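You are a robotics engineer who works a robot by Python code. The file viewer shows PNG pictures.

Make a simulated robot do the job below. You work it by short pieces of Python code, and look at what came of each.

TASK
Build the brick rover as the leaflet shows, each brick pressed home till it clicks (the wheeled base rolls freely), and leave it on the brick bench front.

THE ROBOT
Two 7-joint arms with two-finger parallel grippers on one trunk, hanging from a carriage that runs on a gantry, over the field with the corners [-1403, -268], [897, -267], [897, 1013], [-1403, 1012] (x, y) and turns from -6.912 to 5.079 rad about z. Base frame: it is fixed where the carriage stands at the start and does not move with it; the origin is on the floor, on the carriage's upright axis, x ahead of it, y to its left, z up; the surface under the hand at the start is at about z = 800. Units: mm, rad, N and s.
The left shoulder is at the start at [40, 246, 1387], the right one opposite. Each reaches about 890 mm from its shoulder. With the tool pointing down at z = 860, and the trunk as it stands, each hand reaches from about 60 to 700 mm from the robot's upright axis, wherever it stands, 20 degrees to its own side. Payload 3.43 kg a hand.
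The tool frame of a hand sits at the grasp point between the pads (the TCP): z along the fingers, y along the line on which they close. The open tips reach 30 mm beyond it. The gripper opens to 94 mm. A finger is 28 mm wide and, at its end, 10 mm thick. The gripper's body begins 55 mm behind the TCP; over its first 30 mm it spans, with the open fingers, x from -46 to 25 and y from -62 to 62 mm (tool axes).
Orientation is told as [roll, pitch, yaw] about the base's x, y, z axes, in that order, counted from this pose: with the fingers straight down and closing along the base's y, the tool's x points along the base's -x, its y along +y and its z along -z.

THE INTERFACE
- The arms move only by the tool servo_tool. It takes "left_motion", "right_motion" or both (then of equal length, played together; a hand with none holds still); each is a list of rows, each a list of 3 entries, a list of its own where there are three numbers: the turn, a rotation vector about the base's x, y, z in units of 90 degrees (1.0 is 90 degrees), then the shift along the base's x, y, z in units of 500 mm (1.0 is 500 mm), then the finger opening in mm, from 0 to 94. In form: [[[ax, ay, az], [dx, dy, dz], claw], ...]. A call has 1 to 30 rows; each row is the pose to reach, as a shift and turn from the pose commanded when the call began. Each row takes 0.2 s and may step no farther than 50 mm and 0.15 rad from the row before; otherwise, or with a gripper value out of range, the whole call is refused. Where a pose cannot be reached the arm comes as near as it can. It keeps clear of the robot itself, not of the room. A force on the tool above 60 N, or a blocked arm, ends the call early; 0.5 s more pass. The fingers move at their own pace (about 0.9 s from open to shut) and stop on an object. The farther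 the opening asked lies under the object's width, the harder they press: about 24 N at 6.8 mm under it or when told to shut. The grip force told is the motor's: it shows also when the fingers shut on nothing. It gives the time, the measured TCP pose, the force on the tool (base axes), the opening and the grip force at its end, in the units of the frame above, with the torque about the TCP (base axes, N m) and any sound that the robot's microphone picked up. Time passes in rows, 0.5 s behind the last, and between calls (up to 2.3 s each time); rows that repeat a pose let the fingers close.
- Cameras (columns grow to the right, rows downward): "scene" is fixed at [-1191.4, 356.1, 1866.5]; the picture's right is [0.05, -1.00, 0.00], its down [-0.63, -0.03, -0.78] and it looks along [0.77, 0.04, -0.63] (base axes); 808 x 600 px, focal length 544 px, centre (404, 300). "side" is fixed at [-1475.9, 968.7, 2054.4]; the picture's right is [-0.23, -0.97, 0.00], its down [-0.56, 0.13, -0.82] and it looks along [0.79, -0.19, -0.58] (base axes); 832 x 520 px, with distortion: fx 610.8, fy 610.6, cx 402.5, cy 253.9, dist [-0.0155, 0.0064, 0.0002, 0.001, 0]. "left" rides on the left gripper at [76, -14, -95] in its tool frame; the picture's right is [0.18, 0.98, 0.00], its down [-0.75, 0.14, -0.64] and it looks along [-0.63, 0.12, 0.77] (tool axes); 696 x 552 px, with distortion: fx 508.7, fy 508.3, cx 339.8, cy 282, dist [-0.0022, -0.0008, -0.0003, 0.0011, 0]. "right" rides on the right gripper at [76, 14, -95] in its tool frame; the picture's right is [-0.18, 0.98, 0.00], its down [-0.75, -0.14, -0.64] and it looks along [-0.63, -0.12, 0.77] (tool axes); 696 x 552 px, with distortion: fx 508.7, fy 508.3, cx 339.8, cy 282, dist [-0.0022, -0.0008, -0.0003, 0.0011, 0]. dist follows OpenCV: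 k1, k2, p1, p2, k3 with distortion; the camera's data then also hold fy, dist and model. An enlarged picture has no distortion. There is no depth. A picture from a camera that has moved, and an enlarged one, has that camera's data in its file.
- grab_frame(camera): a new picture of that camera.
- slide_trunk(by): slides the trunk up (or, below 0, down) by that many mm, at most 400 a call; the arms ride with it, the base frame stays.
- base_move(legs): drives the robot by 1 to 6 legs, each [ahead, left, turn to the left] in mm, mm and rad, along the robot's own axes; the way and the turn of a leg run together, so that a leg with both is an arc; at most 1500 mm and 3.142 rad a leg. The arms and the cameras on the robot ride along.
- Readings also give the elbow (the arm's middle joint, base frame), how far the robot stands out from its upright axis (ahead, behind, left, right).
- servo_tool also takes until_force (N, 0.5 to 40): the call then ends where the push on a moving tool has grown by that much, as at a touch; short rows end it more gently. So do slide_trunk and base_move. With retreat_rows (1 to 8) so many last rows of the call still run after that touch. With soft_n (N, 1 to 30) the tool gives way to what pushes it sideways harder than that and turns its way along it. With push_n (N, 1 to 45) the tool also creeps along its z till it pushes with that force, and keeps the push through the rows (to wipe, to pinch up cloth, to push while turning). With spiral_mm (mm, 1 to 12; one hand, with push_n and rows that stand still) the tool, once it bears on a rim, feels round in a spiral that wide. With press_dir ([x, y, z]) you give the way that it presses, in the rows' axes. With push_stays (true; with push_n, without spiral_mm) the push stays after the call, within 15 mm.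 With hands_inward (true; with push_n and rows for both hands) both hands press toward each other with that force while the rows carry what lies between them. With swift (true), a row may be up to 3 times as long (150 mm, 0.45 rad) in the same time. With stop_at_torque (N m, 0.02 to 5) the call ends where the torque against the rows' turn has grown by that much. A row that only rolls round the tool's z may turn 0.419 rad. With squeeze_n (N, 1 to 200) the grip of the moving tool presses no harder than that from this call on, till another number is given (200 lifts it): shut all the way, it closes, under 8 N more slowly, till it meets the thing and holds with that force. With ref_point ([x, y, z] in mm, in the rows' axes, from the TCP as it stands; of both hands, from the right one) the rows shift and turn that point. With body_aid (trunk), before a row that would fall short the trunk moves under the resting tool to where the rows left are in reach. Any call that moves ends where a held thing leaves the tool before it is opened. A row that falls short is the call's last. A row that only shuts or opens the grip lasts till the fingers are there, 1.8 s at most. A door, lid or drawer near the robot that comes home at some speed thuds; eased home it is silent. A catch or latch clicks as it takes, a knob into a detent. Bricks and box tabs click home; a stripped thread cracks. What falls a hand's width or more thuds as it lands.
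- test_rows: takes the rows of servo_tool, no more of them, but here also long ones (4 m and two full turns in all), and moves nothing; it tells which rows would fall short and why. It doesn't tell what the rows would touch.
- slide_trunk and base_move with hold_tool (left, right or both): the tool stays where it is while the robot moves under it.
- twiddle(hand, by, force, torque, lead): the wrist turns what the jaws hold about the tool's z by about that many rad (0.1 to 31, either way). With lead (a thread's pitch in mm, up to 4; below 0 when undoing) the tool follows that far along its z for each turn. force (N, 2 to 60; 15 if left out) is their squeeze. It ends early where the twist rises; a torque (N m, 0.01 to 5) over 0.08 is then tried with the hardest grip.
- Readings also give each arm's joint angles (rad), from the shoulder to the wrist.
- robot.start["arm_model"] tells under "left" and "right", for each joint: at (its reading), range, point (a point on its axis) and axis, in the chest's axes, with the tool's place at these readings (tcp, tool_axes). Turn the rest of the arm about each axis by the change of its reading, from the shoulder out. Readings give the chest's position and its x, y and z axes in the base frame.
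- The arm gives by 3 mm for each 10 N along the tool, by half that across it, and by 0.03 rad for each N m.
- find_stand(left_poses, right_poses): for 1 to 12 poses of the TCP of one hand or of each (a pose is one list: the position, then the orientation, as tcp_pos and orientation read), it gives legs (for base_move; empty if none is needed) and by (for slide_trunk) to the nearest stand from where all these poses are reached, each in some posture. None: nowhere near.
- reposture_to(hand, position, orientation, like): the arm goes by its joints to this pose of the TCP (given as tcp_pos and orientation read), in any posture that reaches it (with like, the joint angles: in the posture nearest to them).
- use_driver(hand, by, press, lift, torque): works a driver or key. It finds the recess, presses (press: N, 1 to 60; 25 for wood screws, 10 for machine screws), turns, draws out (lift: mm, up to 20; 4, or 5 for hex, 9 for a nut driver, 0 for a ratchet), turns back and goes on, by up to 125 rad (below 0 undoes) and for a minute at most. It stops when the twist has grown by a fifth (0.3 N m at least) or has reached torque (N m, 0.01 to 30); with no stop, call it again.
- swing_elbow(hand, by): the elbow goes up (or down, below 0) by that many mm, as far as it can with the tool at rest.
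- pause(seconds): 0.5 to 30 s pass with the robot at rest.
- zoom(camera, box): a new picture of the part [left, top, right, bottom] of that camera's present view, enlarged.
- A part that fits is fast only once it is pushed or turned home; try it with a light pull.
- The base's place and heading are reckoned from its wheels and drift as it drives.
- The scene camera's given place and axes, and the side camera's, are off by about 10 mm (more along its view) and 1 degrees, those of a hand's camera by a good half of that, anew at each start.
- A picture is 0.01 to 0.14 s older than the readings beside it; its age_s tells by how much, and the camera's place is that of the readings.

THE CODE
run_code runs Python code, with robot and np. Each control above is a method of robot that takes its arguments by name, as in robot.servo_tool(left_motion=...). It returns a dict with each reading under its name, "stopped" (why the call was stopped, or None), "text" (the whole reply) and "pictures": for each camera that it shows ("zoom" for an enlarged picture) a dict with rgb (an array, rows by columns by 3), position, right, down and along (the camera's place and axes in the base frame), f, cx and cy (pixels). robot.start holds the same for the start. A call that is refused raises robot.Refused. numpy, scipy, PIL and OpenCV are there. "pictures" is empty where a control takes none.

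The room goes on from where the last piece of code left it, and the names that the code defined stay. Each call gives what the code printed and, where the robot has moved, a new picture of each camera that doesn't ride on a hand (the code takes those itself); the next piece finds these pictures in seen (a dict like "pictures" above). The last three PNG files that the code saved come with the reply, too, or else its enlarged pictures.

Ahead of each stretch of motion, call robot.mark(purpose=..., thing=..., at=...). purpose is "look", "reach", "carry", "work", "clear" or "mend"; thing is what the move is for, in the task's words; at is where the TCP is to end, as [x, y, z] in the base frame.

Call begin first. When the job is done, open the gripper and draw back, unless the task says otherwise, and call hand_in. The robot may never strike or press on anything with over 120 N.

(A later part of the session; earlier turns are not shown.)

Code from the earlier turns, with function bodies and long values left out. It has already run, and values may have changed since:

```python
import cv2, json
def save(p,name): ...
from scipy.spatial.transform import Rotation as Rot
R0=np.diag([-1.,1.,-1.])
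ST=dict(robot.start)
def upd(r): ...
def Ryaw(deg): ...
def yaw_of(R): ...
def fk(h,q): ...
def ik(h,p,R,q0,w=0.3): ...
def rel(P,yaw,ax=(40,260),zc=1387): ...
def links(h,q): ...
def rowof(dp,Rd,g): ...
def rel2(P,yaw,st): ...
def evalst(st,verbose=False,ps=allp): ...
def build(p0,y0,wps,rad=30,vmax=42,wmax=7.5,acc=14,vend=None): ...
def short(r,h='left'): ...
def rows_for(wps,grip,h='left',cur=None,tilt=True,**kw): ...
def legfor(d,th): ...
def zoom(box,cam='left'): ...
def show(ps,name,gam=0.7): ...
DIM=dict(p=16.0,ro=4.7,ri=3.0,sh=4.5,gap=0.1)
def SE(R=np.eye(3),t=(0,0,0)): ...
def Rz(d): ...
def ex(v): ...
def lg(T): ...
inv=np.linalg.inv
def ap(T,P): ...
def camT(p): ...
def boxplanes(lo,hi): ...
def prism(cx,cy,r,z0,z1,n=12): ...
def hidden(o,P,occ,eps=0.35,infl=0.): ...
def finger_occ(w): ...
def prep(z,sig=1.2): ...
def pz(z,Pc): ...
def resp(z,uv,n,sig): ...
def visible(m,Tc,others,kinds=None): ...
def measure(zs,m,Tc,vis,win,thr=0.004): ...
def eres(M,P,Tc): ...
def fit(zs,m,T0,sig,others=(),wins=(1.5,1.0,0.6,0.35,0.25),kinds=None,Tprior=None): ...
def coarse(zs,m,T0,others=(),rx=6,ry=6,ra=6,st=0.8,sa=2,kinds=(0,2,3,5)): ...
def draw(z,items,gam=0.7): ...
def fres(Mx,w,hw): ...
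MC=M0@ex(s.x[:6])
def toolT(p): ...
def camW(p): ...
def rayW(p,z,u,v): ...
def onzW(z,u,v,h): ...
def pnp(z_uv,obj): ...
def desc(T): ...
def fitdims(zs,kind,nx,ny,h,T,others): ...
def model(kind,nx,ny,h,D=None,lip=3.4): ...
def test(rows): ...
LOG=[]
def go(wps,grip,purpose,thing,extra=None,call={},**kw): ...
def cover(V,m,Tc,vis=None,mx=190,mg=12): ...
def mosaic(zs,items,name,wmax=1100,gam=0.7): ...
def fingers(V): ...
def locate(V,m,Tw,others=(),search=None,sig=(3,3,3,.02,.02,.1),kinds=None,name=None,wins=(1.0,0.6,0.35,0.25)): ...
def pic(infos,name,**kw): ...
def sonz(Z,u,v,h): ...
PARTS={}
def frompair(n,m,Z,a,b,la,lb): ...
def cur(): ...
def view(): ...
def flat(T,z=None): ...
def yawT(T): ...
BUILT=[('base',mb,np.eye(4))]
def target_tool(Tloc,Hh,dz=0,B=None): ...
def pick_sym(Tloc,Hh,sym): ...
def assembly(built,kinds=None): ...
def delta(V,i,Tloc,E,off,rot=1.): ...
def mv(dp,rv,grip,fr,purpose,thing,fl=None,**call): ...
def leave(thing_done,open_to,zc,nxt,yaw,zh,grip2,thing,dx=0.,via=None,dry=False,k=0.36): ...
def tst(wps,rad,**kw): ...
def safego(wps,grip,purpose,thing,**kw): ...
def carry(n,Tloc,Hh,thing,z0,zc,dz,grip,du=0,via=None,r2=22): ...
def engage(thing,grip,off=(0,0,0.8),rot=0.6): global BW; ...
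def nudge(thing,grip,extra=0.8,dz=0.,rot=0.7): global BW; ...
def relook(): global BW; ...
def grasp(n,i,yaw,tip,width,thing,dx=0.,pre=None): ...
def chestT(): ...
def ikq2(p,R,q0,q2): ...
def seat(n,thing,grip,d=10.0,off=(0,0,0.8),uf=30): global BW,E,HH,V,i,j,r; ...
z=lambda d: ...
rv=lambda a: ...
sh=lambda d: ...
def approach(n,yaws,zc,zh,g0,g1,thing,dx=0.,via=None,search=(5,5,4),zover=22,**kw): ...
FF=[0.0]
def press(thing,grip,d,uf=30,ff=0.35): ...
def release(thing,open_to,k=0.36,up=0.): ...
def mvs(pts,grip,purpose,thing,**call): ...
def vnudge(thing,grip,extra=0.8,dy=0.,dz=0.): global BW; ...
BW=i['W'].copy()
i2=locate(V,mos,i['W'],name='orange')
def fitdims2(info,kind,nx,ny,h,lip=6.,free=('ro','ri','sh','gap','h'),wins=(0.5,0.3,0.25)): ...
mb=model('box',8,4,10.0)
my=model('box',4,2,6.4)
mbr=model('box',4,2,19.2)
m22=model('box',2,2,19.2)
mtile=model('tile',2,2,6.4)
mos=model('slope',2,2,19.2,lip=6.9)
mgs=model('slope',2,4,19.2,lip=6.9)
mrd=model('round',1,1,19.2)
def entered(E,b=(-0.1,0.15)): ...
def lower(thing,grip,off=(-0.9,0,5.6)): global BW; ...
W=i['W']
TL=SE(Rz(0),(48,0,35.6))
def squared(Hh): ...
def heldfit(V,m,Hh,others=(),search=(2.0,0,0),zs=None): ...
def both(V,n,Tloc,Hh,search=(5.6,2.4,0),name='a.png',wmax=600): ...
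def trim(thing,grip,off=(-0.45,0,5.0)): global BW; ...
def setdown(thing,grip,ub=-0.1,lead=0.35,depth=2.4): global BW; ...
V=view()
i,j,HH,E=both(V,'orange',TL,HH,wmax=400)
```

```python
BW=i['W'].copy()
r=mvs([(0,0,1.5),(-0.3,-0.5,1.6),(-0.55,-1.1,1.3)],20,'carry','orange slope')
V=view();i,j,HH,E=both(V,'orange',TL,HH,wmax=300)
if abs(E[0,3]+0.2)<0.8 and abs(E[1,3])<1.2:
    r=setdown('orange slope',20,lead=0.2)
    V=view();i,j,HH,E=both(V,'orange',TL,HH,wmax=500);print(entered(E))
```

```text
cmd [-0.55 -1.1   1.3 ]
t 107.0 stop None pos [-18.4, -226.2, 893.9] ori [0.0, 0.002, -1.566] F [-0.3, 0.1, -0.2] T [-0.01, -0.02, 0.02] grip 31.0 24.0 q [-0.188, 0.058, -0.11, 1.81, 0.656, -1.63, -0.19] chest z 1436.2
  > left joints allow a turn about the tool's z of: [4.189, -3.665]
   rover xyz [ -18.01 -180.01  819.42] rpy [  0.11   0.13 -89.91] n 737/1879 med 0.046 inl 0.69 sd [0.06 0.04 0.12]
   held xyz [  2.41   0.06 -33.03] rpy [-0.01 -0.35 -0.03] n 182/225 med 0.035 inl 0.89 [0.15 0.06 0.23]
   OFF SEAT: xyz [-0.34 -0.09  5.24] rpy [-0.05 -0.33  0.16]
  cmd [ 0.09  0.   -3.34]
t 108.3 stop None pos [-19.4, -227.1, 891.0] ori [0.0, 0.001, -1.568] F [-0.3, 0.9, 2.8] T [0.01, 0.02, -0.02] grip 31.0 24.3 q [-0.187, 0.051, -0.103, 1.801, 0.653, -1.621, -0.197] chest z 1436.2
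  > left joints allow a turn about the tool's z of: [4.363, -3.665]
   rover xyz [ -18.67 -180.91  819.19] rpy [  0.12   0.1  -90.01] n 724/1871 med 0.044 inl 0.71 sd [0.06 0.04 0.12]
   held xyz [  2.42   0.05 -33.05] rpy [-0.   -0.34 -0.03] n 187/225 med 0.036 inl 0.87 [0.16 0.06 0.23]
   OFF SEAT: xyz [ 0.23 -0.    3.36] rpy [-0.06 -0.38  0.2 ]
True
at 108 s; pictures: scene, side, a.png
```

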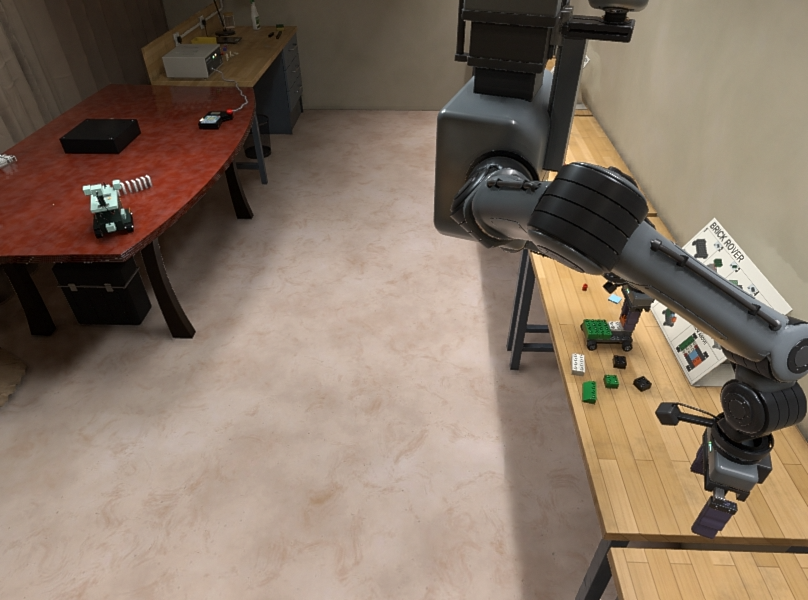

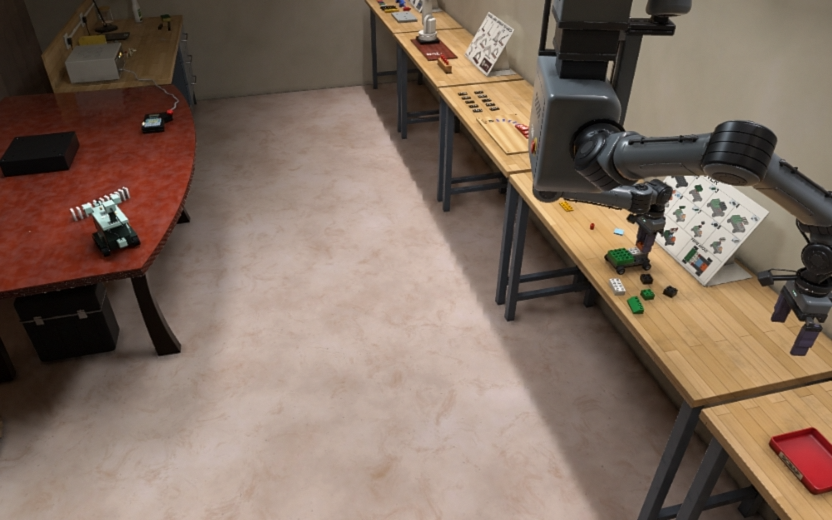

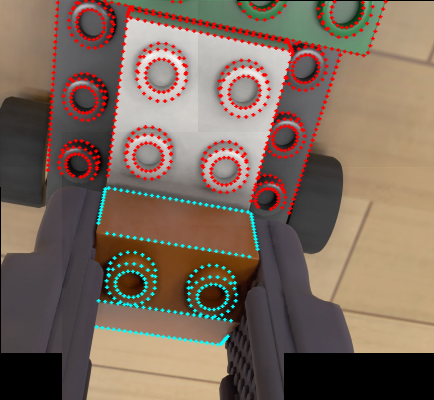

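```python
def presshome(n,thing,grip,d=9.5,uf=28):
    global V,i,j,HH,E,BW,r,OVER
    BW=i['W'].copy();z0=E[2,3];f0=max(0,ST['left_wrist_force'][2]);r=press(thing,grip,d,uf)
    V=view();i,j,HH,E=both(V,n,TL,HH,wmax=500,name='b.png');BW=i['W'].copy()
    return 'click' in r['text']
ok=presshome('orange','orange slope',20);assert ok
BUILT.append(('orange',mos,TL))
release('orange slope',44,k=0.44);V,i=relook()
PARTS['blue']['W']=flat(PARTS['blue']['W'],797.0)@SE(Rz(-90));yy=yawT(PARTS['blue']['W'])
V,i,yw=approach('blue',[yy],920,850,44,48,'blue tile',dx=-2,zover=30,search=(6,6,6))
```

```text
cmd [ 0.    3.32 -9.5 ] [0. 0. 0.]
t 110.0 stop None pos [-18.5, -224.9, 889.5] ori [0.0, 0.001, -1.568] F [0.0, 0.4, 17.1] T [0.16, -0.06, -0.02] grip 31.0 24.8 q [-0.195, 0.042, -0.099, 1.798, 0.651, -1.607, -0.201] chest z 1436.4
  > left joints allow a turn about the tool's z of: [4.363, -3.84]
  > heard: click
   rover xyz [ -18.31 -179.31  819.8 ] rpy [  0.11   0.12 -90.02] n 705/1851 med 0.048 inl 0.73 sd [0.06 0.04 0.11]
   held xyz [  2.37   0.05 -32.98] rpy [-0.01 -0.33 -0.01] n 179/215 med 0.037 inl 0.89 [0.18 0.06 0.25]
   OFF SEAT: xyz [ 0.2   0.02 -0.09] rpy [-0.12 -0.39  0.27]
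t 111.2 stop None pos [-18.5, -225.3, 889.6] ori [0.0, 0.001, -1.568] F [-1.4, 0.2, -0.2] T [0.01, 0.02, 0.01] grip 43.8 0.0 q [-0.192, 0.044, -0.098, 1.796, 0.649, -1.611, -0.199] chest z 1435.7
  > left joints allow a turn about the tool's z of: [4.363, -3.84]
  released at [ -18.5 -225.7  888.3] from [ -18.4 -225.2  888.2]
   rover xyz [ -18.52 -180.15  819.85] rpy [  0.09   0.09 -90.  ] n 1038/2191 med 0.049 inl 0.72 sd [0.05 0.03 0.08]
t 114.2 stop None pos [167.8, -257.8, 849.4] ori [-0.001, 0.0, -0.701] F [-0.4, -0.5, 0.6] T [-0.01, 0.03, -0.03] grip 47.8 0.1 q [-0.007, -0.082, 0.553, 1.553, 0.77, -1.477, -0.112] chest z 1435.8
  > left joints allow a turn about the tool's z of: [5.76, -4.887]
  rows 12 miss [-0.46 -0.94 -1.1 ] xyz [ 167.52 -257.75  848.9 ] rpy [ -0.03   0.08 -40.14]
   blue xyz [ 170.97 -258.99  797.68] rpy [ -0.01   0.25 -39.9 ] n 130/130 med 0.016 inl 0.95 sd [0.18 0.07 0.3 ]
at 114 s; pictures: scene, side, b.png, a.png
```

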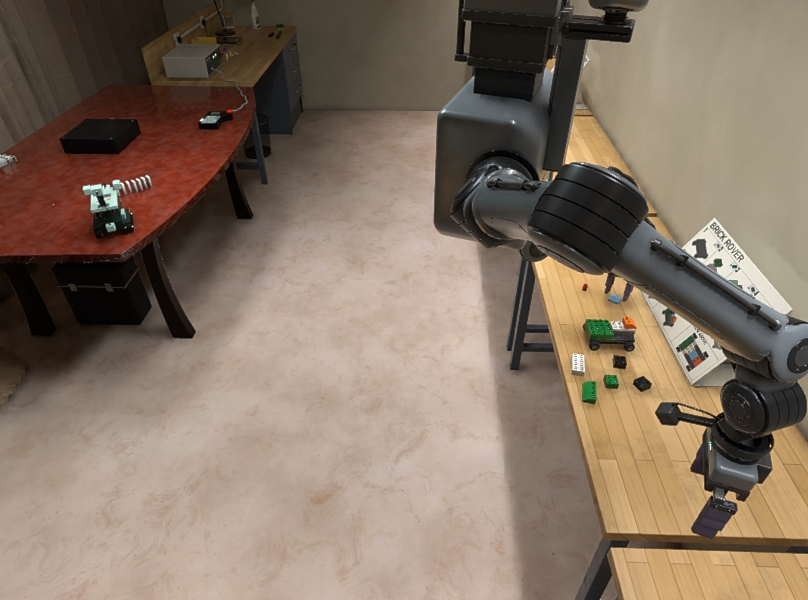

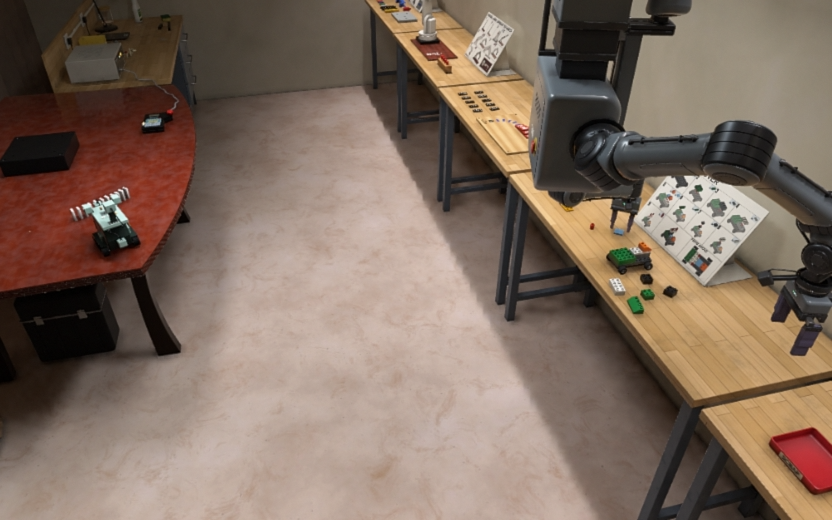

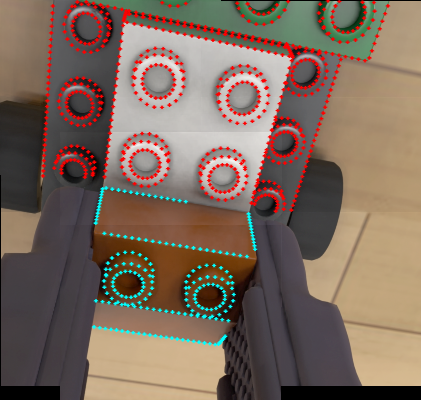

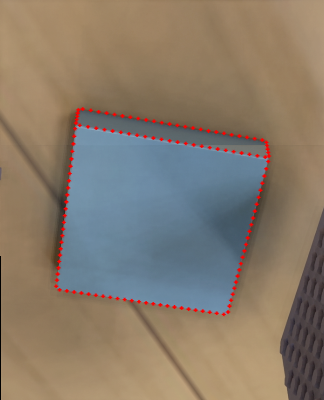

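```python
def grasp(n,i,yaw,tip,width,thing,dx=0.,pre=None):
    W=i['W'];f=Rz(yaw)[:,0];c=W[:3,3]+f*dx;c[2]+=30+tip
    y0=yaw_of(cur()[1]);yaw+=360*round((y0-yaw)/360);assert abs(yaw-y0)<8
    pre=pre or ST['left_grip_width']
    r=go([(c,yaw)],pre,'reach',thing,extra=[max(0,width-11)],vmax=16,acc=8,vend=6,tilt=False)
    assert abs(r['left_grip_width']-width)<2.5 and r['left_grip_force']>15
    m=PARTS[n]['m'];V=view()
    H0=squared(inv(V['H'])@W);j=heldfit(V,m,H0,search=(3.2,0,0));j=heldfit(V,m,MC@j['Tc'],search=None,zs=j['zs'])
    return V,j,MC@j['Tc']
W=i['W'];V,j,HH=grasp('blue',i,yawT(W),2.2,31.4,'blue tile',dx=-2.2)
pic([j],'b.png',wmax=500)
assert j['inl']>0.6
TL=pick_sym(SE(Rz(0),(16,0,35.6)),HH,90)
r=carry('blue',TL,HH,'blue tile',890,921,13,20,du=-4.0,r2=12)
V=view();i,j,HH,E=both(V,'blue',TL,HH,search=(5.6,3.2,2))
assert np.hypot(E[0,3],E[1,3])<8 and i['inl']>0.6 and j['inl']>0.6
r=lower('blue tile',20,off=(-0.7,0,6.0))
V=view();i,j,HH,E=both(V,'blue',TL,HH)
```

```text
t 116.1 stop None pos [169.5, -256.7, 831.1] ori [0.003, -0.005, -0.695] F [0.2, -0.2, 0.4] T [0.0, -0.01, 0.01] grip 31.2 24.2 q [0.035, -0.113, 0.616, 1.491, 0.782, -1.401, -0.175] chest z 1435.3
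  > left joints allow a turn about the tool's z of: [5.76, -4.887]
  rows 5 miss [0.79 0.48 0.7 ] xyz [ 170.08 -257.1   830.58] rpy [  0.16  -0.26 -39.79]
   held xyz [  2.84   0.08 -33.7 ] rpy [-0.    0.56 -0.01] n 96/109 med 0.032 inl 0.86 [0.24 0.07 0.36]
   held xyz [  2.9    0.08 -33.8 ] rpy [ 0.    0.52 -0.01] n 99/109 med 0.031 inl 0.87 [0.24 0.07 0.35]
t 119.2 stop None pos [-20.5, -189.1, 901.7] ori [-0.002, 0.002, -1.569] F [-0.2, -0.1, 0.0] T [-0.01, 0.01, -0.02] grip 31.2 23.8 q [-0.288, 0.099, -0.178, 1.925, 0.688, -1.642, -0.145] chest z 1435.3
  > left joints allow a turn about the tool's z of: [4.014, -3.491]
  rows 13 miss [-1.47  0.21 -0.14] xyz [ -20.07 -188.73  902.08] rpy [ -0.07   0.18 -89.92]
   rover xyz [ -18.54 -185.82  820.08] rpy [ -0.02  -0.09 -87.88] n 461/1441 med 0.091 inl 0.56 sd [0.13 0.13 0.15]
   held xyz [  2.61   0.06 -33.22] rpy [0.01 1.18 0.  ] n 104/109 med 0.031 inl 0.86 [0.23 0.07 0.35]
   OFF SEAT: xyz [-10.56  -1.73  13.16] rpy [-0.04  1.45 -2.03]
Traceback (most recent call last):
  File "code64", line 17, in <module>
    assert np.hypot(E[0,3],E[1,3])<8 and i['inl']>0.6 and j['inl']>0.6
           ^^^^^^^^^^^^^^^^^^^^^^^^^^^^^^^^^^^^^^^^^^^^^^^^^^^^^^^^^^^
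AssertionError
at 119 s; pictures: scene, side, b.png, a.png
```

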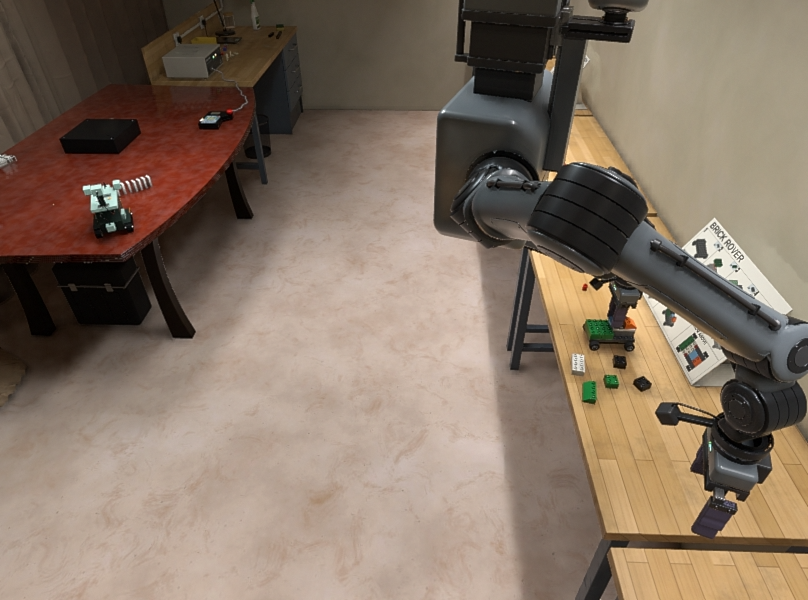

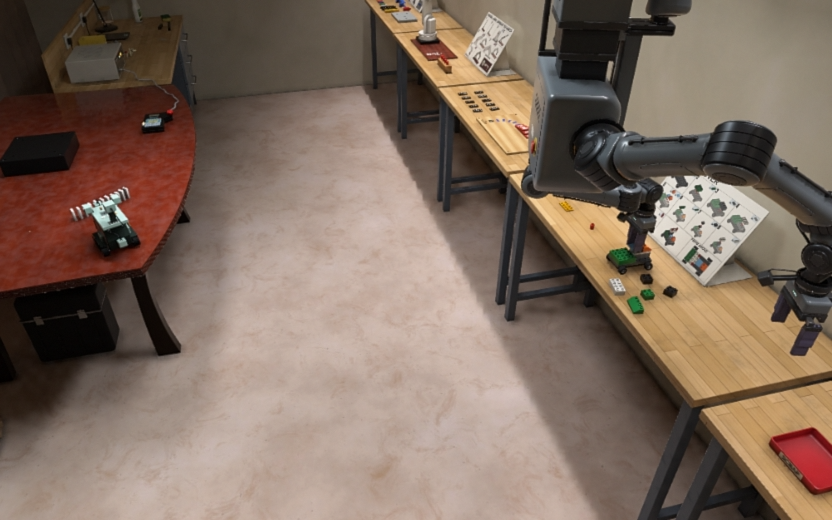

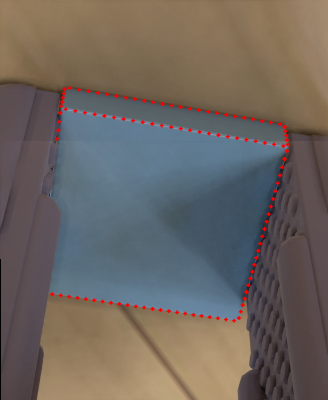

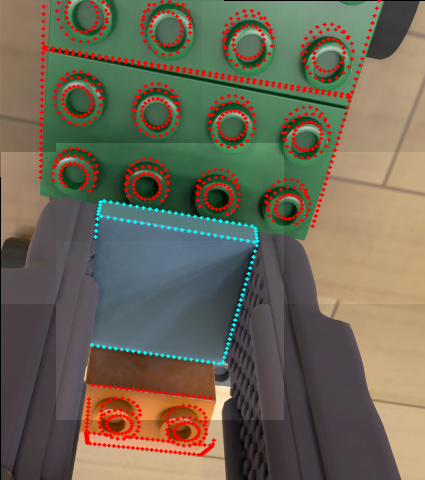

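```python
PITCH=[None]
def squared(Hh):
    A=SE(R0)@Hh;M=A[:3,:3];yaw=90*round(yawT(A)/90);P=M@Rz(-yaw);pitch=np.arctan2(P[0,2],P[2,2])
    if PITCH[0] is not None: pitch=PITCH[0]
    return SE(R0)@SE(Rot.from_euler('y',pitch).as_matrix()@Rz(yaw),(A[0,3],0.04,A[2,3]))
def heldfit(V,m,Hh,others=(),search=(2.0,0,0),zs=None,ps=None):
    w=V['st']['left_grip_width'];oc=[];ps=ps or (0.003 if m['kind'] in('tile','round') else 0.008)
    for s in(-1,1):
        for (x0,x1,y0,y1,z0,z1) in ((-14.6,13,0.9,11,-60,31.6),(-17,15.5,-1.6,21,-60,13)):
            ys=sorted([s*(w/2+y0),s*(w/2+y1)]);oc.append(boxplanes((x0,ys[0],z0),(x1,ys[1],z1)))
    oth=[(inv(MC),oc,0.)]+list(others);H0=squared(Hh);Tc=inv(MC)@H0
    zs=zs or cover(V,m,Tc,mg=20)
    sw=abs(round(yawT(SE(R0)@H0)/90))%2==1
    sig=[2,.12,2,.003,ps,.003] if not sw else [.12,2,2,ps,.003,.003]
    T0=coarse(zs,m,Tc,oth,*((search[1],search[0],0) if sw else search),st=0.4) if search else Tc
    T,k=fit(zs,m,T0,sig,oth,wins=(0.8,0.5,0.3,0.25),Tprior=Tc);k.update(zs=zs,Tc=T,m=m,oth=oth,W=V['C']@T)
    print('   held',desc(SE(R0)@MC@T),'n %d/%d med %.3f inl %.2f'%(k['n'],k['nv'],k['med'],k['inl']),k['sd'][:3].round(2))
    return k
Hg=SE(LOG[-2]['c1'][1],LOG[-2]['c1'][0]);A_=SE(R0)@inv(Hg)@flat(W);print(desc(A_));PITCH[0]=np.arctan2(A_[0,2],A_[2,2])
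BW=flat(BW)@SE(t=(7,0,0))
i,j,HH,E=both(V,'blue',TL,HH,search=(7.2,2.4,0),name='a.png',wmax=800)
fitdims2(j,'tile',2,2,6.4,free=('gap','h'))
```

```text
xyz [  1.75  -0.97 -32.91] rpy [-0.16  0.26 -0.11]
   rover xyz [ -19.1  -187.26  819.01] rpy [ -0.14   0.   -89.97] n 715/1408 med 0.055 inl 0.77 sd [0.09 0.1  0.1 ]
   held xyz [  2.78   0.07 -33.54] rpy [0.01 0.26 0.01] n 98/109 med 0.074 inl 0.71 [0.2  0.07 0.3 ]
   OFF SEAT: xyz [-11.86  -1.06  13.92] rpy [0.08 0.44 0.07]
code17:8: RuntimeWarning: invalid value encountered in divide
  for t in (np.arange(n)+.5)/n: P.append(A+(B-A)*t);T.append((B-A)/Ln);K.append(k)
tile 2 2 {'gap': 16.0, 'h': 0.0} 0.0 shift [-78.2  -10.97 128.17]
at 119 s; pictures: a.png
```

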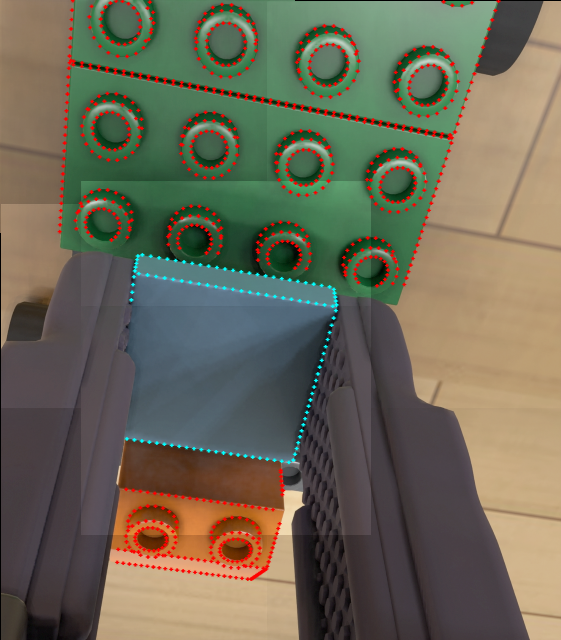

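```python
def both(V,n,Tloc,Hh,search=(5.6,2.4,0),name='a.png',wmax=600,fixed=False):
    m=PARTS[n]['m'];A=assembly(BUILT);Tj=inv(MC)@Hh
    i=locate(V,A,flat(BW),others=[(Tj,m['occ'],1.2)],search=search,sig=(3,3,3,.005,.005,.05),name='rover')
    if i['inl']<0.6:
        i=locate(V,A,flat(BW),others=[(Tj,m['occ'],1.2)],search=(12,3.2,2),sig=(3,3,3,.005,.005,.05),name='rover again')
    j=heldfit(V,m,Hh,[(i['Tc'],A['occ'],0.)],ps=0.02 if fixed else None)
    if fixed: j['Tc']=Tj
    Hn=MC@j['Tc']
    E=inv(i['Tc']@SE(t=Tloc[:3,3]))@j['Tc']@SE(Tloc[:3,:3].T)
    print('   OFF SEAT:',desc(E))
    if name: pic([i,j],name,wmax=wmax)
    return i,j,Hn,E
PITCH[0]=None
HH=SE(R0)@SE(Rot.from_euler('y',0.9,degrees=True).as_matrix(),(2.67,0.06,-33.33))
E=inv(i['Tc']@SE(t=TL[:3,3]))@inv(MC)@HH@SE(TL[:3,:3].T);print(desc(E))
BW=i['W'].copy();dp,rv=delta(V,i,TL,E,(-0.7,0,5.9),np.array([0,0,0.]))
r=mv(dp,rv,20,[.2,.45,.7,.9,1],'carry','blue tile',fl=[.25,.55,.8,.95,1])
V=view();i,j,HH,E=both(V,'blue',TL,HH,fixed=True)
```

```text
xyz [-11.97  -1.07  14.13] rpy [0.08 1.08 0.06]
  cmd [  1.05 -11.27  -8.24] [-0. -0. -0.]
t 120.3 stop None pos [-17.6, -200.3, 895.4] ori [-0.002, 0.002, -1.569] F [0.2, 0.0, -0.1] T [0.02, -0.02, 0.01] grip 31.2 24.0 q [-0.26, 0.073, -0.145, 1.88, 0.674, -1.625, -0.173] chest z 1435.3
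  > left joints allow a turn about the tool's z of: [4.189, -3.665]
   rover xyz [ -17.51 -188.77  819.14] rpy [ -0.23  -0.16 -89.95] n 924/1409 med 0.052 inl 0.74 sd [0.08 0.06 0.07]
   held xyz [  2.51   0.06 -33.08] rpy [ 0.01  1.43 -0.  ] n 106/109 med 0.014 inl 0.86 [0.25 0.07 0.36]
   OFF SEAT: xyz [-1.79 -0.2   6.54] rpy [0.18 1.19 0.05]
at 120 s; pictures: scene, side, a.png
```

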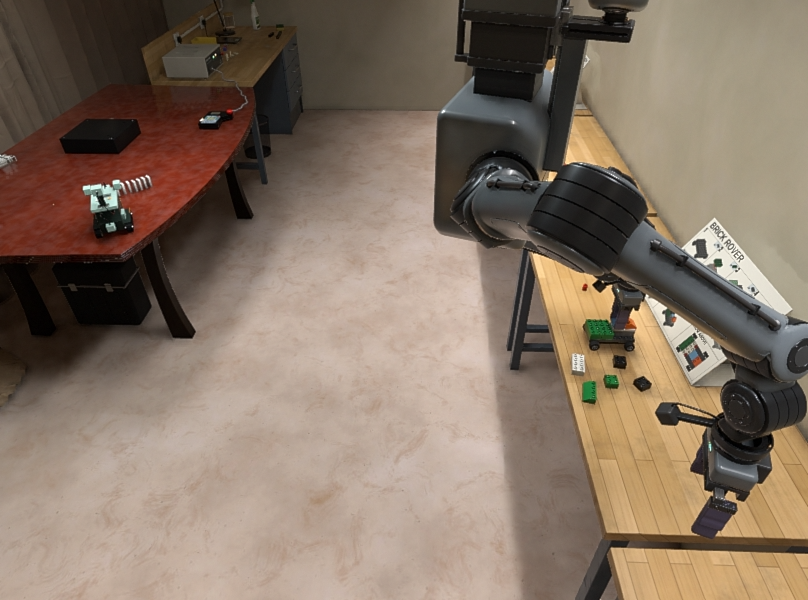

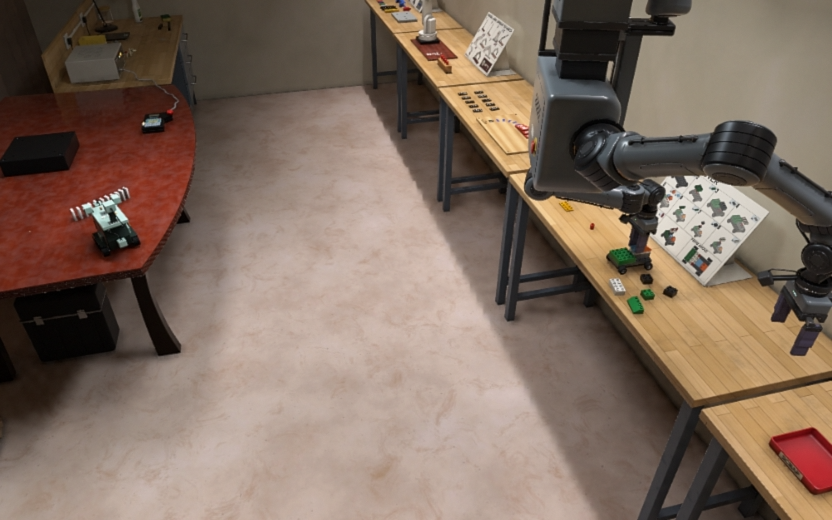

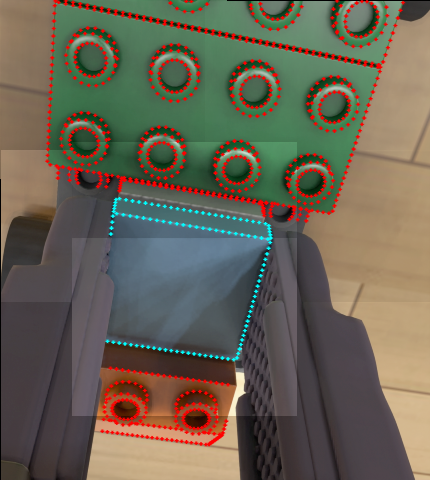

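```python
def wheelpic(): return zoom([560,215,699,302],'side')
def rolled(a,b):
    A=cv2.cvtColor(np.asarray(a['rgb']),cv2.COLOR_RGB2GRAY).astype(np.float32);B=cv2.cvtColor(np.asarray(b['rgb']),cv2.COLOR_RGB2GRAY).astype(np.float32)
    x0,y0,x1,y1=280,275,420,365
    Wm=np.eye(2,3,dtype=np.float32);Wm[:,2]=[x0,y0]
    res=cv2.matchTemplate(B,A[y0:y1,x0:x1],cv2.TM_CCOEFF_NORMED);yy,xx=np.unravel_index(res.argmax(),res.shape);Wm[:,2]=[xx,yy]
    cc,Wm=cv2.findTransformECC(A[y0:y1,x0:x1],B,Wm,cv2.MOTION_TRANSLATION)
    d=Wm[:,2]-[x0,y0];print('rover moved px',d.round(2),'~mm',round(float(d[0])*0.56,2),round(cc,3))
wp0=wheelpic();t0=ST['t']
HH=SE(R0)@SE(Rot.from_euler('y',1.3,degrees=True).as_matrix(),(2.56,0.06,-33.15))
BW=i['W'].copy()
r=mvs([(0.1,-0.8,-0.5),(0.15,-1.7,-1.1)],20,'carry','blue tile')
wp1=wheelpic();rolled(wp0,wp1);print(ST['t']-t0);save(wp1,'b.png')
V=view();i,j,HH,E=both(V,'blue',TL,HH,fixed=True,wmax=400)
```

```text
cmd [ 0.15 -1.7  -1.1 ]
t 120.8 stop None pos [-18.4, -201.5, 893.1] ori [-0.002, 0.002, -1.569] F [-1.5, -0.2, 0.6] T [-0.03, -0.01, 0.01] grip 31.2 23.5 q [-0.258, 0.068, -0.138, 1.873, 0.672, -1.62, -0.178] chest z 1435.3
  > left joints allow a turn about the tool's z of: [4.189, -3.665]
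rover moved px [ 0.01 -0.03] ~mm 0.01 1.0
0.5
   rover xyz [ -18.84 -188.35  819.18] rpy [ -0.08  -0.16 -89.92] n 767/1453 med 0.049 inl 0.81 sd [0.07 0.06 0.09]
   held xyz [  2.48   0.06 -33.04] rpy [ 0.01  1.51 -0.  ] n 107/109 med 0.011 inl 0.85 [0.24 0.07 0.35]
   OFF SEAT: xyz [-0.34  0.93  5.12] rpy [0.04 1.6  0.  ]
at 121 s; pictures: scene, side, b.png, a.png
```

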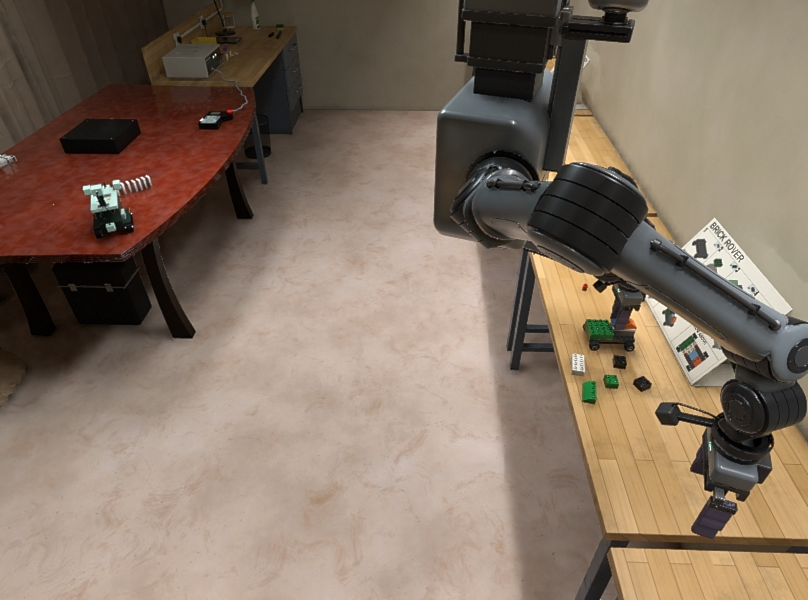

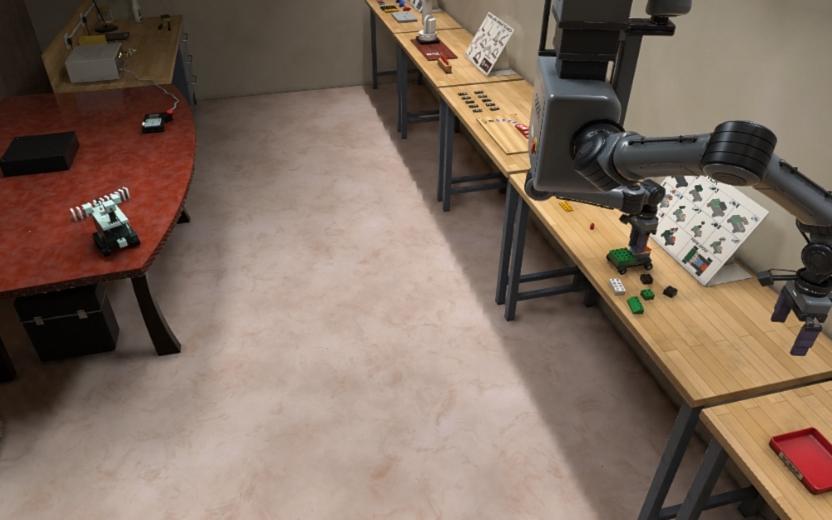

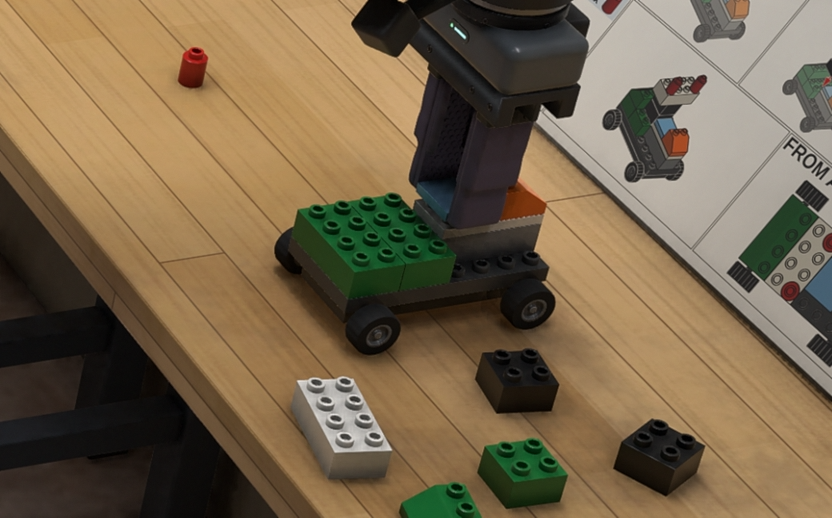

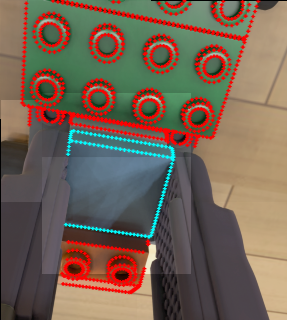

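```python
BW=i['W'].copy()
r=mvs([(-0.6,-0.15,-0.2),(-0.9,-0.15,-0.7),(-0.9,-0.15,-1.8),(-0.9,-0.15,-3.0)],20,'work','blue tile',until_force=12)
V=view();i,j,HH,E=both(V,'blue',TL,HH,fixed=True,wmax=300)
if not entered(E) and abs(E[1,3])>0.3 and abs(E[0,3])<0.55:
    r=vnudge('blue tile',20,0.8)
    V=view();i,j,HH,E=both(V,'blue',TL,HH,fixed=True,wmax=400)
print(entered(E))
```

```text
cmd [-0.9  -0.15 -3.  ]
t 121.9 stop None pos [-18.1, -201.4, 891.9] ori [-0.002, 0.0, -1.569] F [0.7, 0.9, 4.0] T [-0.04, 0.0, 0.03] grip 31.2 23.9 q [-0.255, 0.063, -0.136, 1.866, 0.67, -1.614, -0.18] chest z 1435.4
  > left joints allow a turn about the tool's z of: [4.189, -3.665]
   rover xyz [ -18.12 -188.76  819.81] rpy [ -0.25  -0.12 -90.05] n 860/1408 med 0.052 inl 0.76 sd [0.08 0.06 0.07]
   held xyz [  2.52   0.06 -33.1 ] rpy [ 0.01  1.48 -0.01] n 106/109 med 0.010 inl 0.83 [0.25 0.07 0.36]
   OFF SEAT: xyz [-0.21  0.03  3.63] rpy [0.2  1.48 0.15]
True
at 122 s; pictures: scene, side, a.png
```

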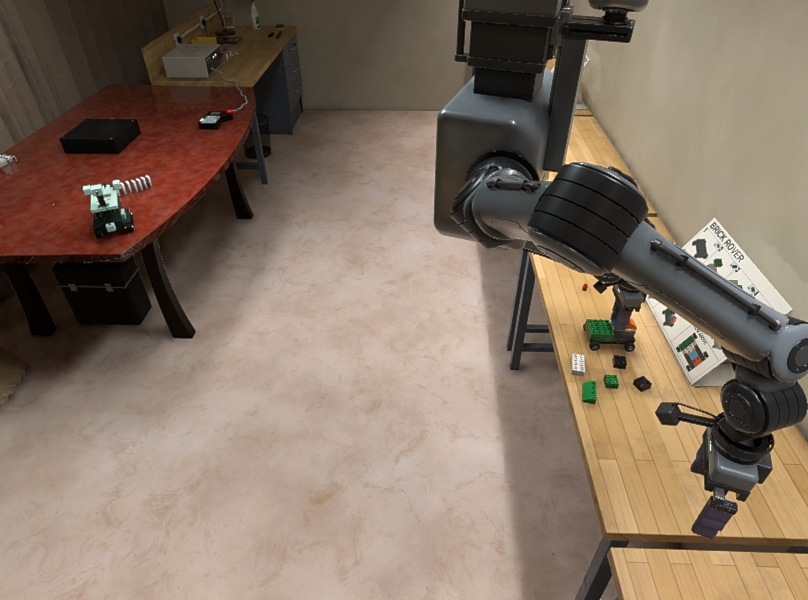

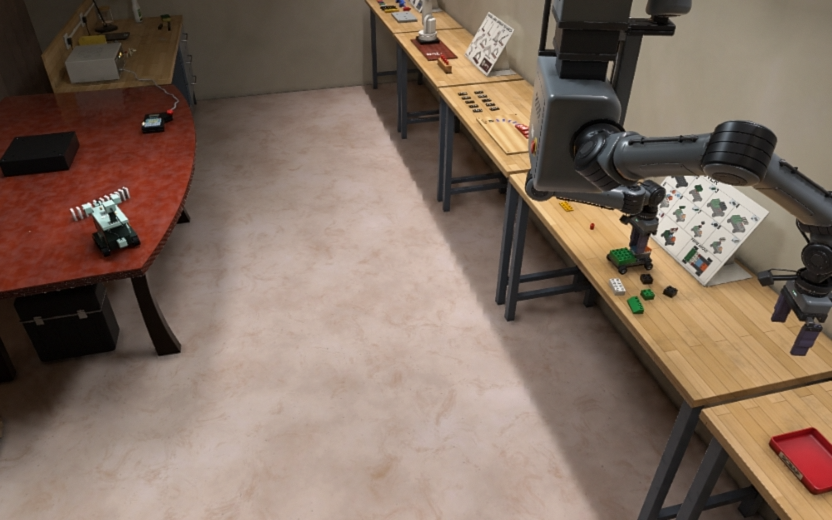

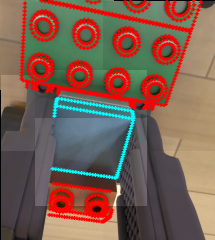

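```python
BW=i['W'].copy();d=9.5;FF[0]+=d*0.35+0.6
r=mv(np.array([0,d*0.35+0.6,-d]),np.radians([-1.1,0,0]),20,[1/6,2/6,3/6,4/6,5/6,1,1],'work','blue tile',until_force=28)
V=view();i,j,HH,E=both(V,'blue',TL,HH,wmax=600)
```

```text
cmd [ 0.    3.92 -9.5 ] [-1.1  0.   0. ]
t 123.8 stop None pos [-17.7, -200.6, 888.3] ori [-0.001, -0.019, -1.571] F [2.3, -0.1, 19.3] T [0.12, -0.03, -0.02] grip 31.2 23.9 q [-0.269, 0.049, -0.131, 1.866, 0.668, -1.578, -0.188] chest z 1435.3
  > left joints allow a turn about the tool's z of: [4.363, -3.84]
  > heard: click
   rover xyz [ -17.92 -188.59  818.81] rpy [ -0.01  -0.04 -90.23] n 804/1380 med 0.056 inl 0.79 sd [0.09 0.07 0.07]
   held xyz [  2.84   0.11 -33.48] rpy [ 0.    1.38 -0.  ] n 102/109 med 0.039 inl 0.89 [0.18 0.08 0.29]
   OFF SEAT: xyz [ 0.13 -0.   -0.06] rpy [-0.05  0.32  0.18]
at 124 s; pictures: scene, side, a.png
```

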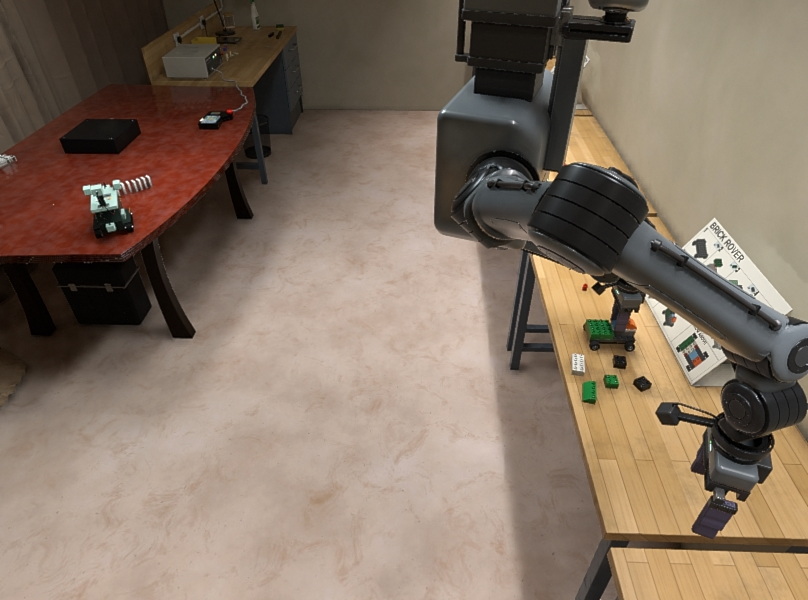

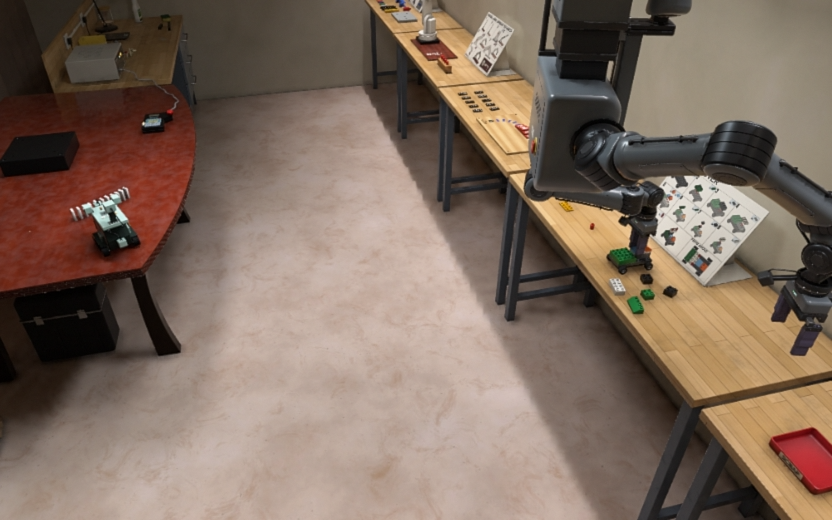

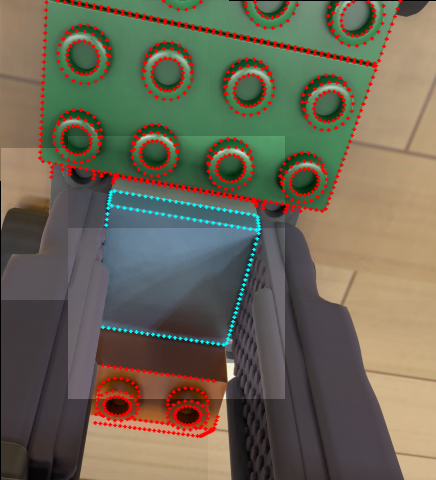

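```python
BUILT.append(('blue',mtile,TL));BW=i['W'].copy()
release('blue tile',44,k=0.44);V,i=relook()
PARTS['gs']['W']=flat(PARTS['gs']['W'],797.2);yy=yawT(PARTS['gs']['W'])
p,R=cur()
V,i,yw=approach('gs',[yy-180],925,858,44,77,'long green slope',dx=0.5,zover=30,search=(6,6,4))
```

```text
t 124.9 stop None pos [-18.2, -200.2, 888.5] ori [-0.001, -0.019, -1.571] F [-0.2, 0.0, -0.6] T [0.0, 0.02, -0.02] grip 43.9 0.0 q [-0.267, 0.052, -0.133, 1.868, 0.668, -1.581, -0.185] chest z 1434.3
  > left joints allow a turn about the tool's z of: [4.363, -3.665]
  released at [ -18.5 -200.7  888. ] from [ -18.1 -201.2  887.8]
   rover xyz [ -18.83 -187.87  818.84] rpy [  0.01   0.1  -90.27] n 1259/1956 med 0.044 inl 0.76 sd [0.05 0.03 0.06]
t 127.7 stop None pos [-229.1, -88.0, 859.4] ori [0.001, -0.005, -1.783] F [0.4, 0.1, 0.9] T [0.0, -0.01, 0.01] grip 76.8 0.1 q [-0.096, 0.066, -0.826, 1.648, 0.658, -1.522, 0.298] chest z 1434.0
  > left joints allow a turn about the tool's z of: [6.283, -1.571]
  rows 12 miss [-0.92 -1.78  1.65] xyz [-228.83  -87.84  859.65] rpy [   0.06   -0.21 -102.16]
   gs xyz [-227.03  -88.53  797.31] rpy [ 0.01  0.12 77.32] n 373/461 med 0.041 inl 0.77 sd [0.09 0.08 0.15]
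at 128 s; pictures: scene, side, a.png
```

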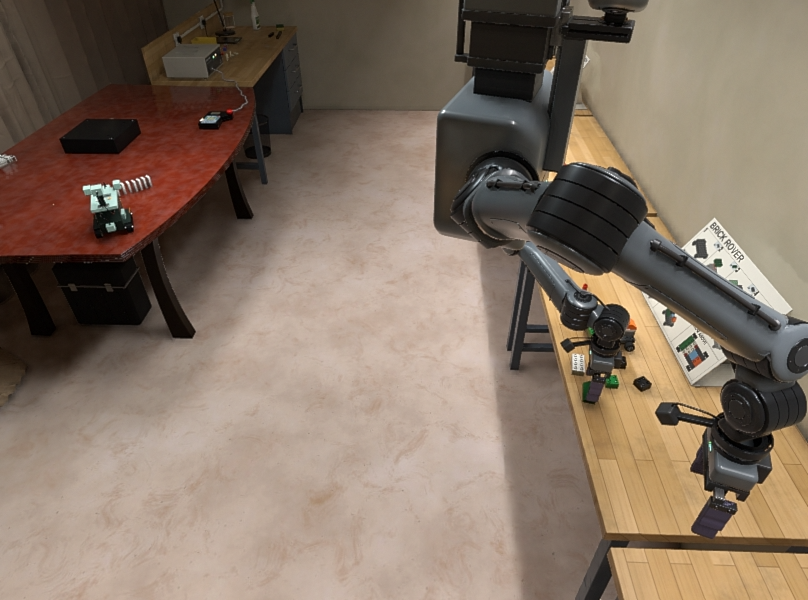

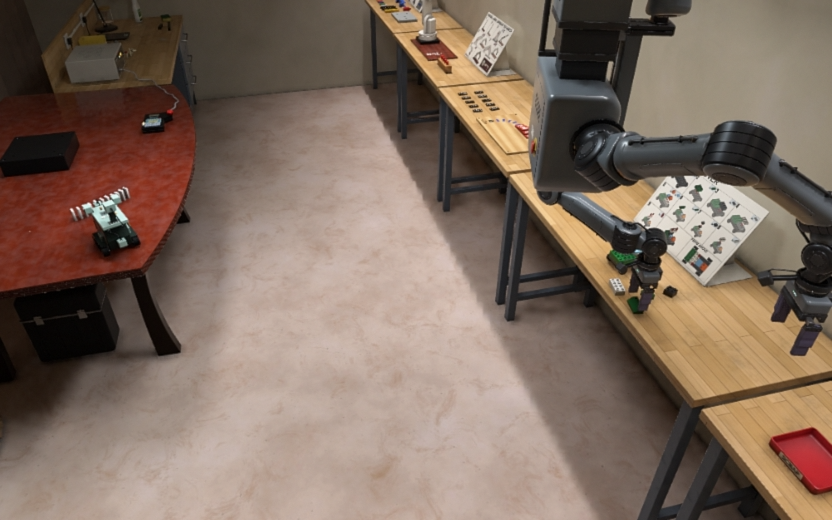

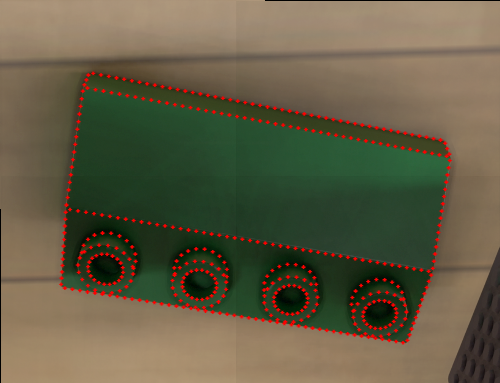

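```python
W=i['W'];V,j,HH=grasp('gs',i,yawT(W)-180,3.4,63.4,'long green slope',dx=0.5)
assert j['inl']>0.6
TL=SE(Rz(180),(-48,0,29.2))
r=carry('gs',TL,HH,'long green slope',885,908,13,52,du=-3.0,r2=12)
V=view();i,j,HH,E=both(V,'gs',TL,HH,search=(5.6,3.2,2))
assert np.hypot(E[0,3],E[1,3])<8 and i['inl']>0.6 and j['inl']>0.6
r=lower('long green slope',52,off=(-0.6,0,5.6))
V=view();i,j,HH,E=both(V,'gs',TL,HH)
```

```text
t 129.6 stop None pos [-226.1, -87.3, 830.1] ori [0.0, -0.005, -1.791] F [0.8, 0.5, 0.2] T [0.02, -0.01, 0.0] grip 62.9 23.8 q [-0.134, 0.014, -0.747, 1.562, 0.606, -1.426, 0.264] chest z 1434.0
  > left joints allow a turn about the tool's z of: [6.283, -0.873]
  rows 5 miss [ 0.9   1.57 -1.13] xyz [-226.24  -87.44  829.58] rpy [  -0.01   -0.17 -102.61]
   held xyz [ -0.13   0.07 -33.35] rpy [ -0.02  -0.2  179.87] n 387/419 med 0.030 inl 0.78 [0.1  0.05 0.12]
   held xyz [ -0.15   0.08 -33.35] rpy [ -0.02  -0.27 179.88] n 379/419 med 0.030 inl 0.78 [0.1  0.05 0.12]
t 132.3 stop None pos [-18.7, -136.8, 894.7] ori [-0.004, 0.005, -1.576] F [0.2, 0.3, -0.3] T [0.01, -0.02, -0.02] grip 62.9 24.7 q [-0.422, 0.11, -0.236, 2.012, 0.737, -1.581, -0.141] chest z 1434.1
  > left joints allow a turn about the tool's z of: [4.189, -3.491]
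  rows 12 miss [-0.58  0.07  0.39] xyz [ -19.24 -136.79  894.78] rpy [ -0.22   0.29 -90.31]
   rover xyz [ -19.03 -188.28  818.42] rpy [ -0.04  -0.06 -90.3 ] n 422/820 med 0.044 inl 0.83 sd [0.2  0.04 0.2 ]
   held xyz [ -0.07   0.07 -33.32] rpy [ -0.03   0.09 179.95] n 398/419 med 0.036 inl 0.87 [0.1  0.05 0.12]
   OFF SEAT: xyz [-3.68 -0.56 13.9 ] rpy [-0.15  0.26 -0.07]
  cmd [ 0.54 -3.09 -8.29] [-0. -0. -0.]
t 133.3 stop None pos [-19.2, -139.3, 886.7] ori [-0.004, 0.005, -1.576] F [0.2, 0.2, -1.0] T [0.03, 0.0, -0.02] grip 62.9 24.0 q [-0.415, 0.079, -0.209, 1.981, 0.724, -1.559, -0.168] chest z 1434.1
  > left joints allow a turn about the tool's z of: [4.363, -3.665]
   rover xyz [ -19.23 -188.21  818.33] rpy [ -0.03   0.16 -90.3 ] n 585/830 med 0.068 inl 0.71 sd [0.08 0.04 0.09]
   held xyz [  0.01   0.06 -33.34] rpy [ -0.02   0.33 179.95] n 408/419 med 0.038 inl 0.82 [0.09 0.05 0.12]
   OFF SEAT: xyz [-0.55  0.07  5.68] rpy [-0.2  -0.1  -0.03]
at 133 s; pictures: scene, side, a.png
```

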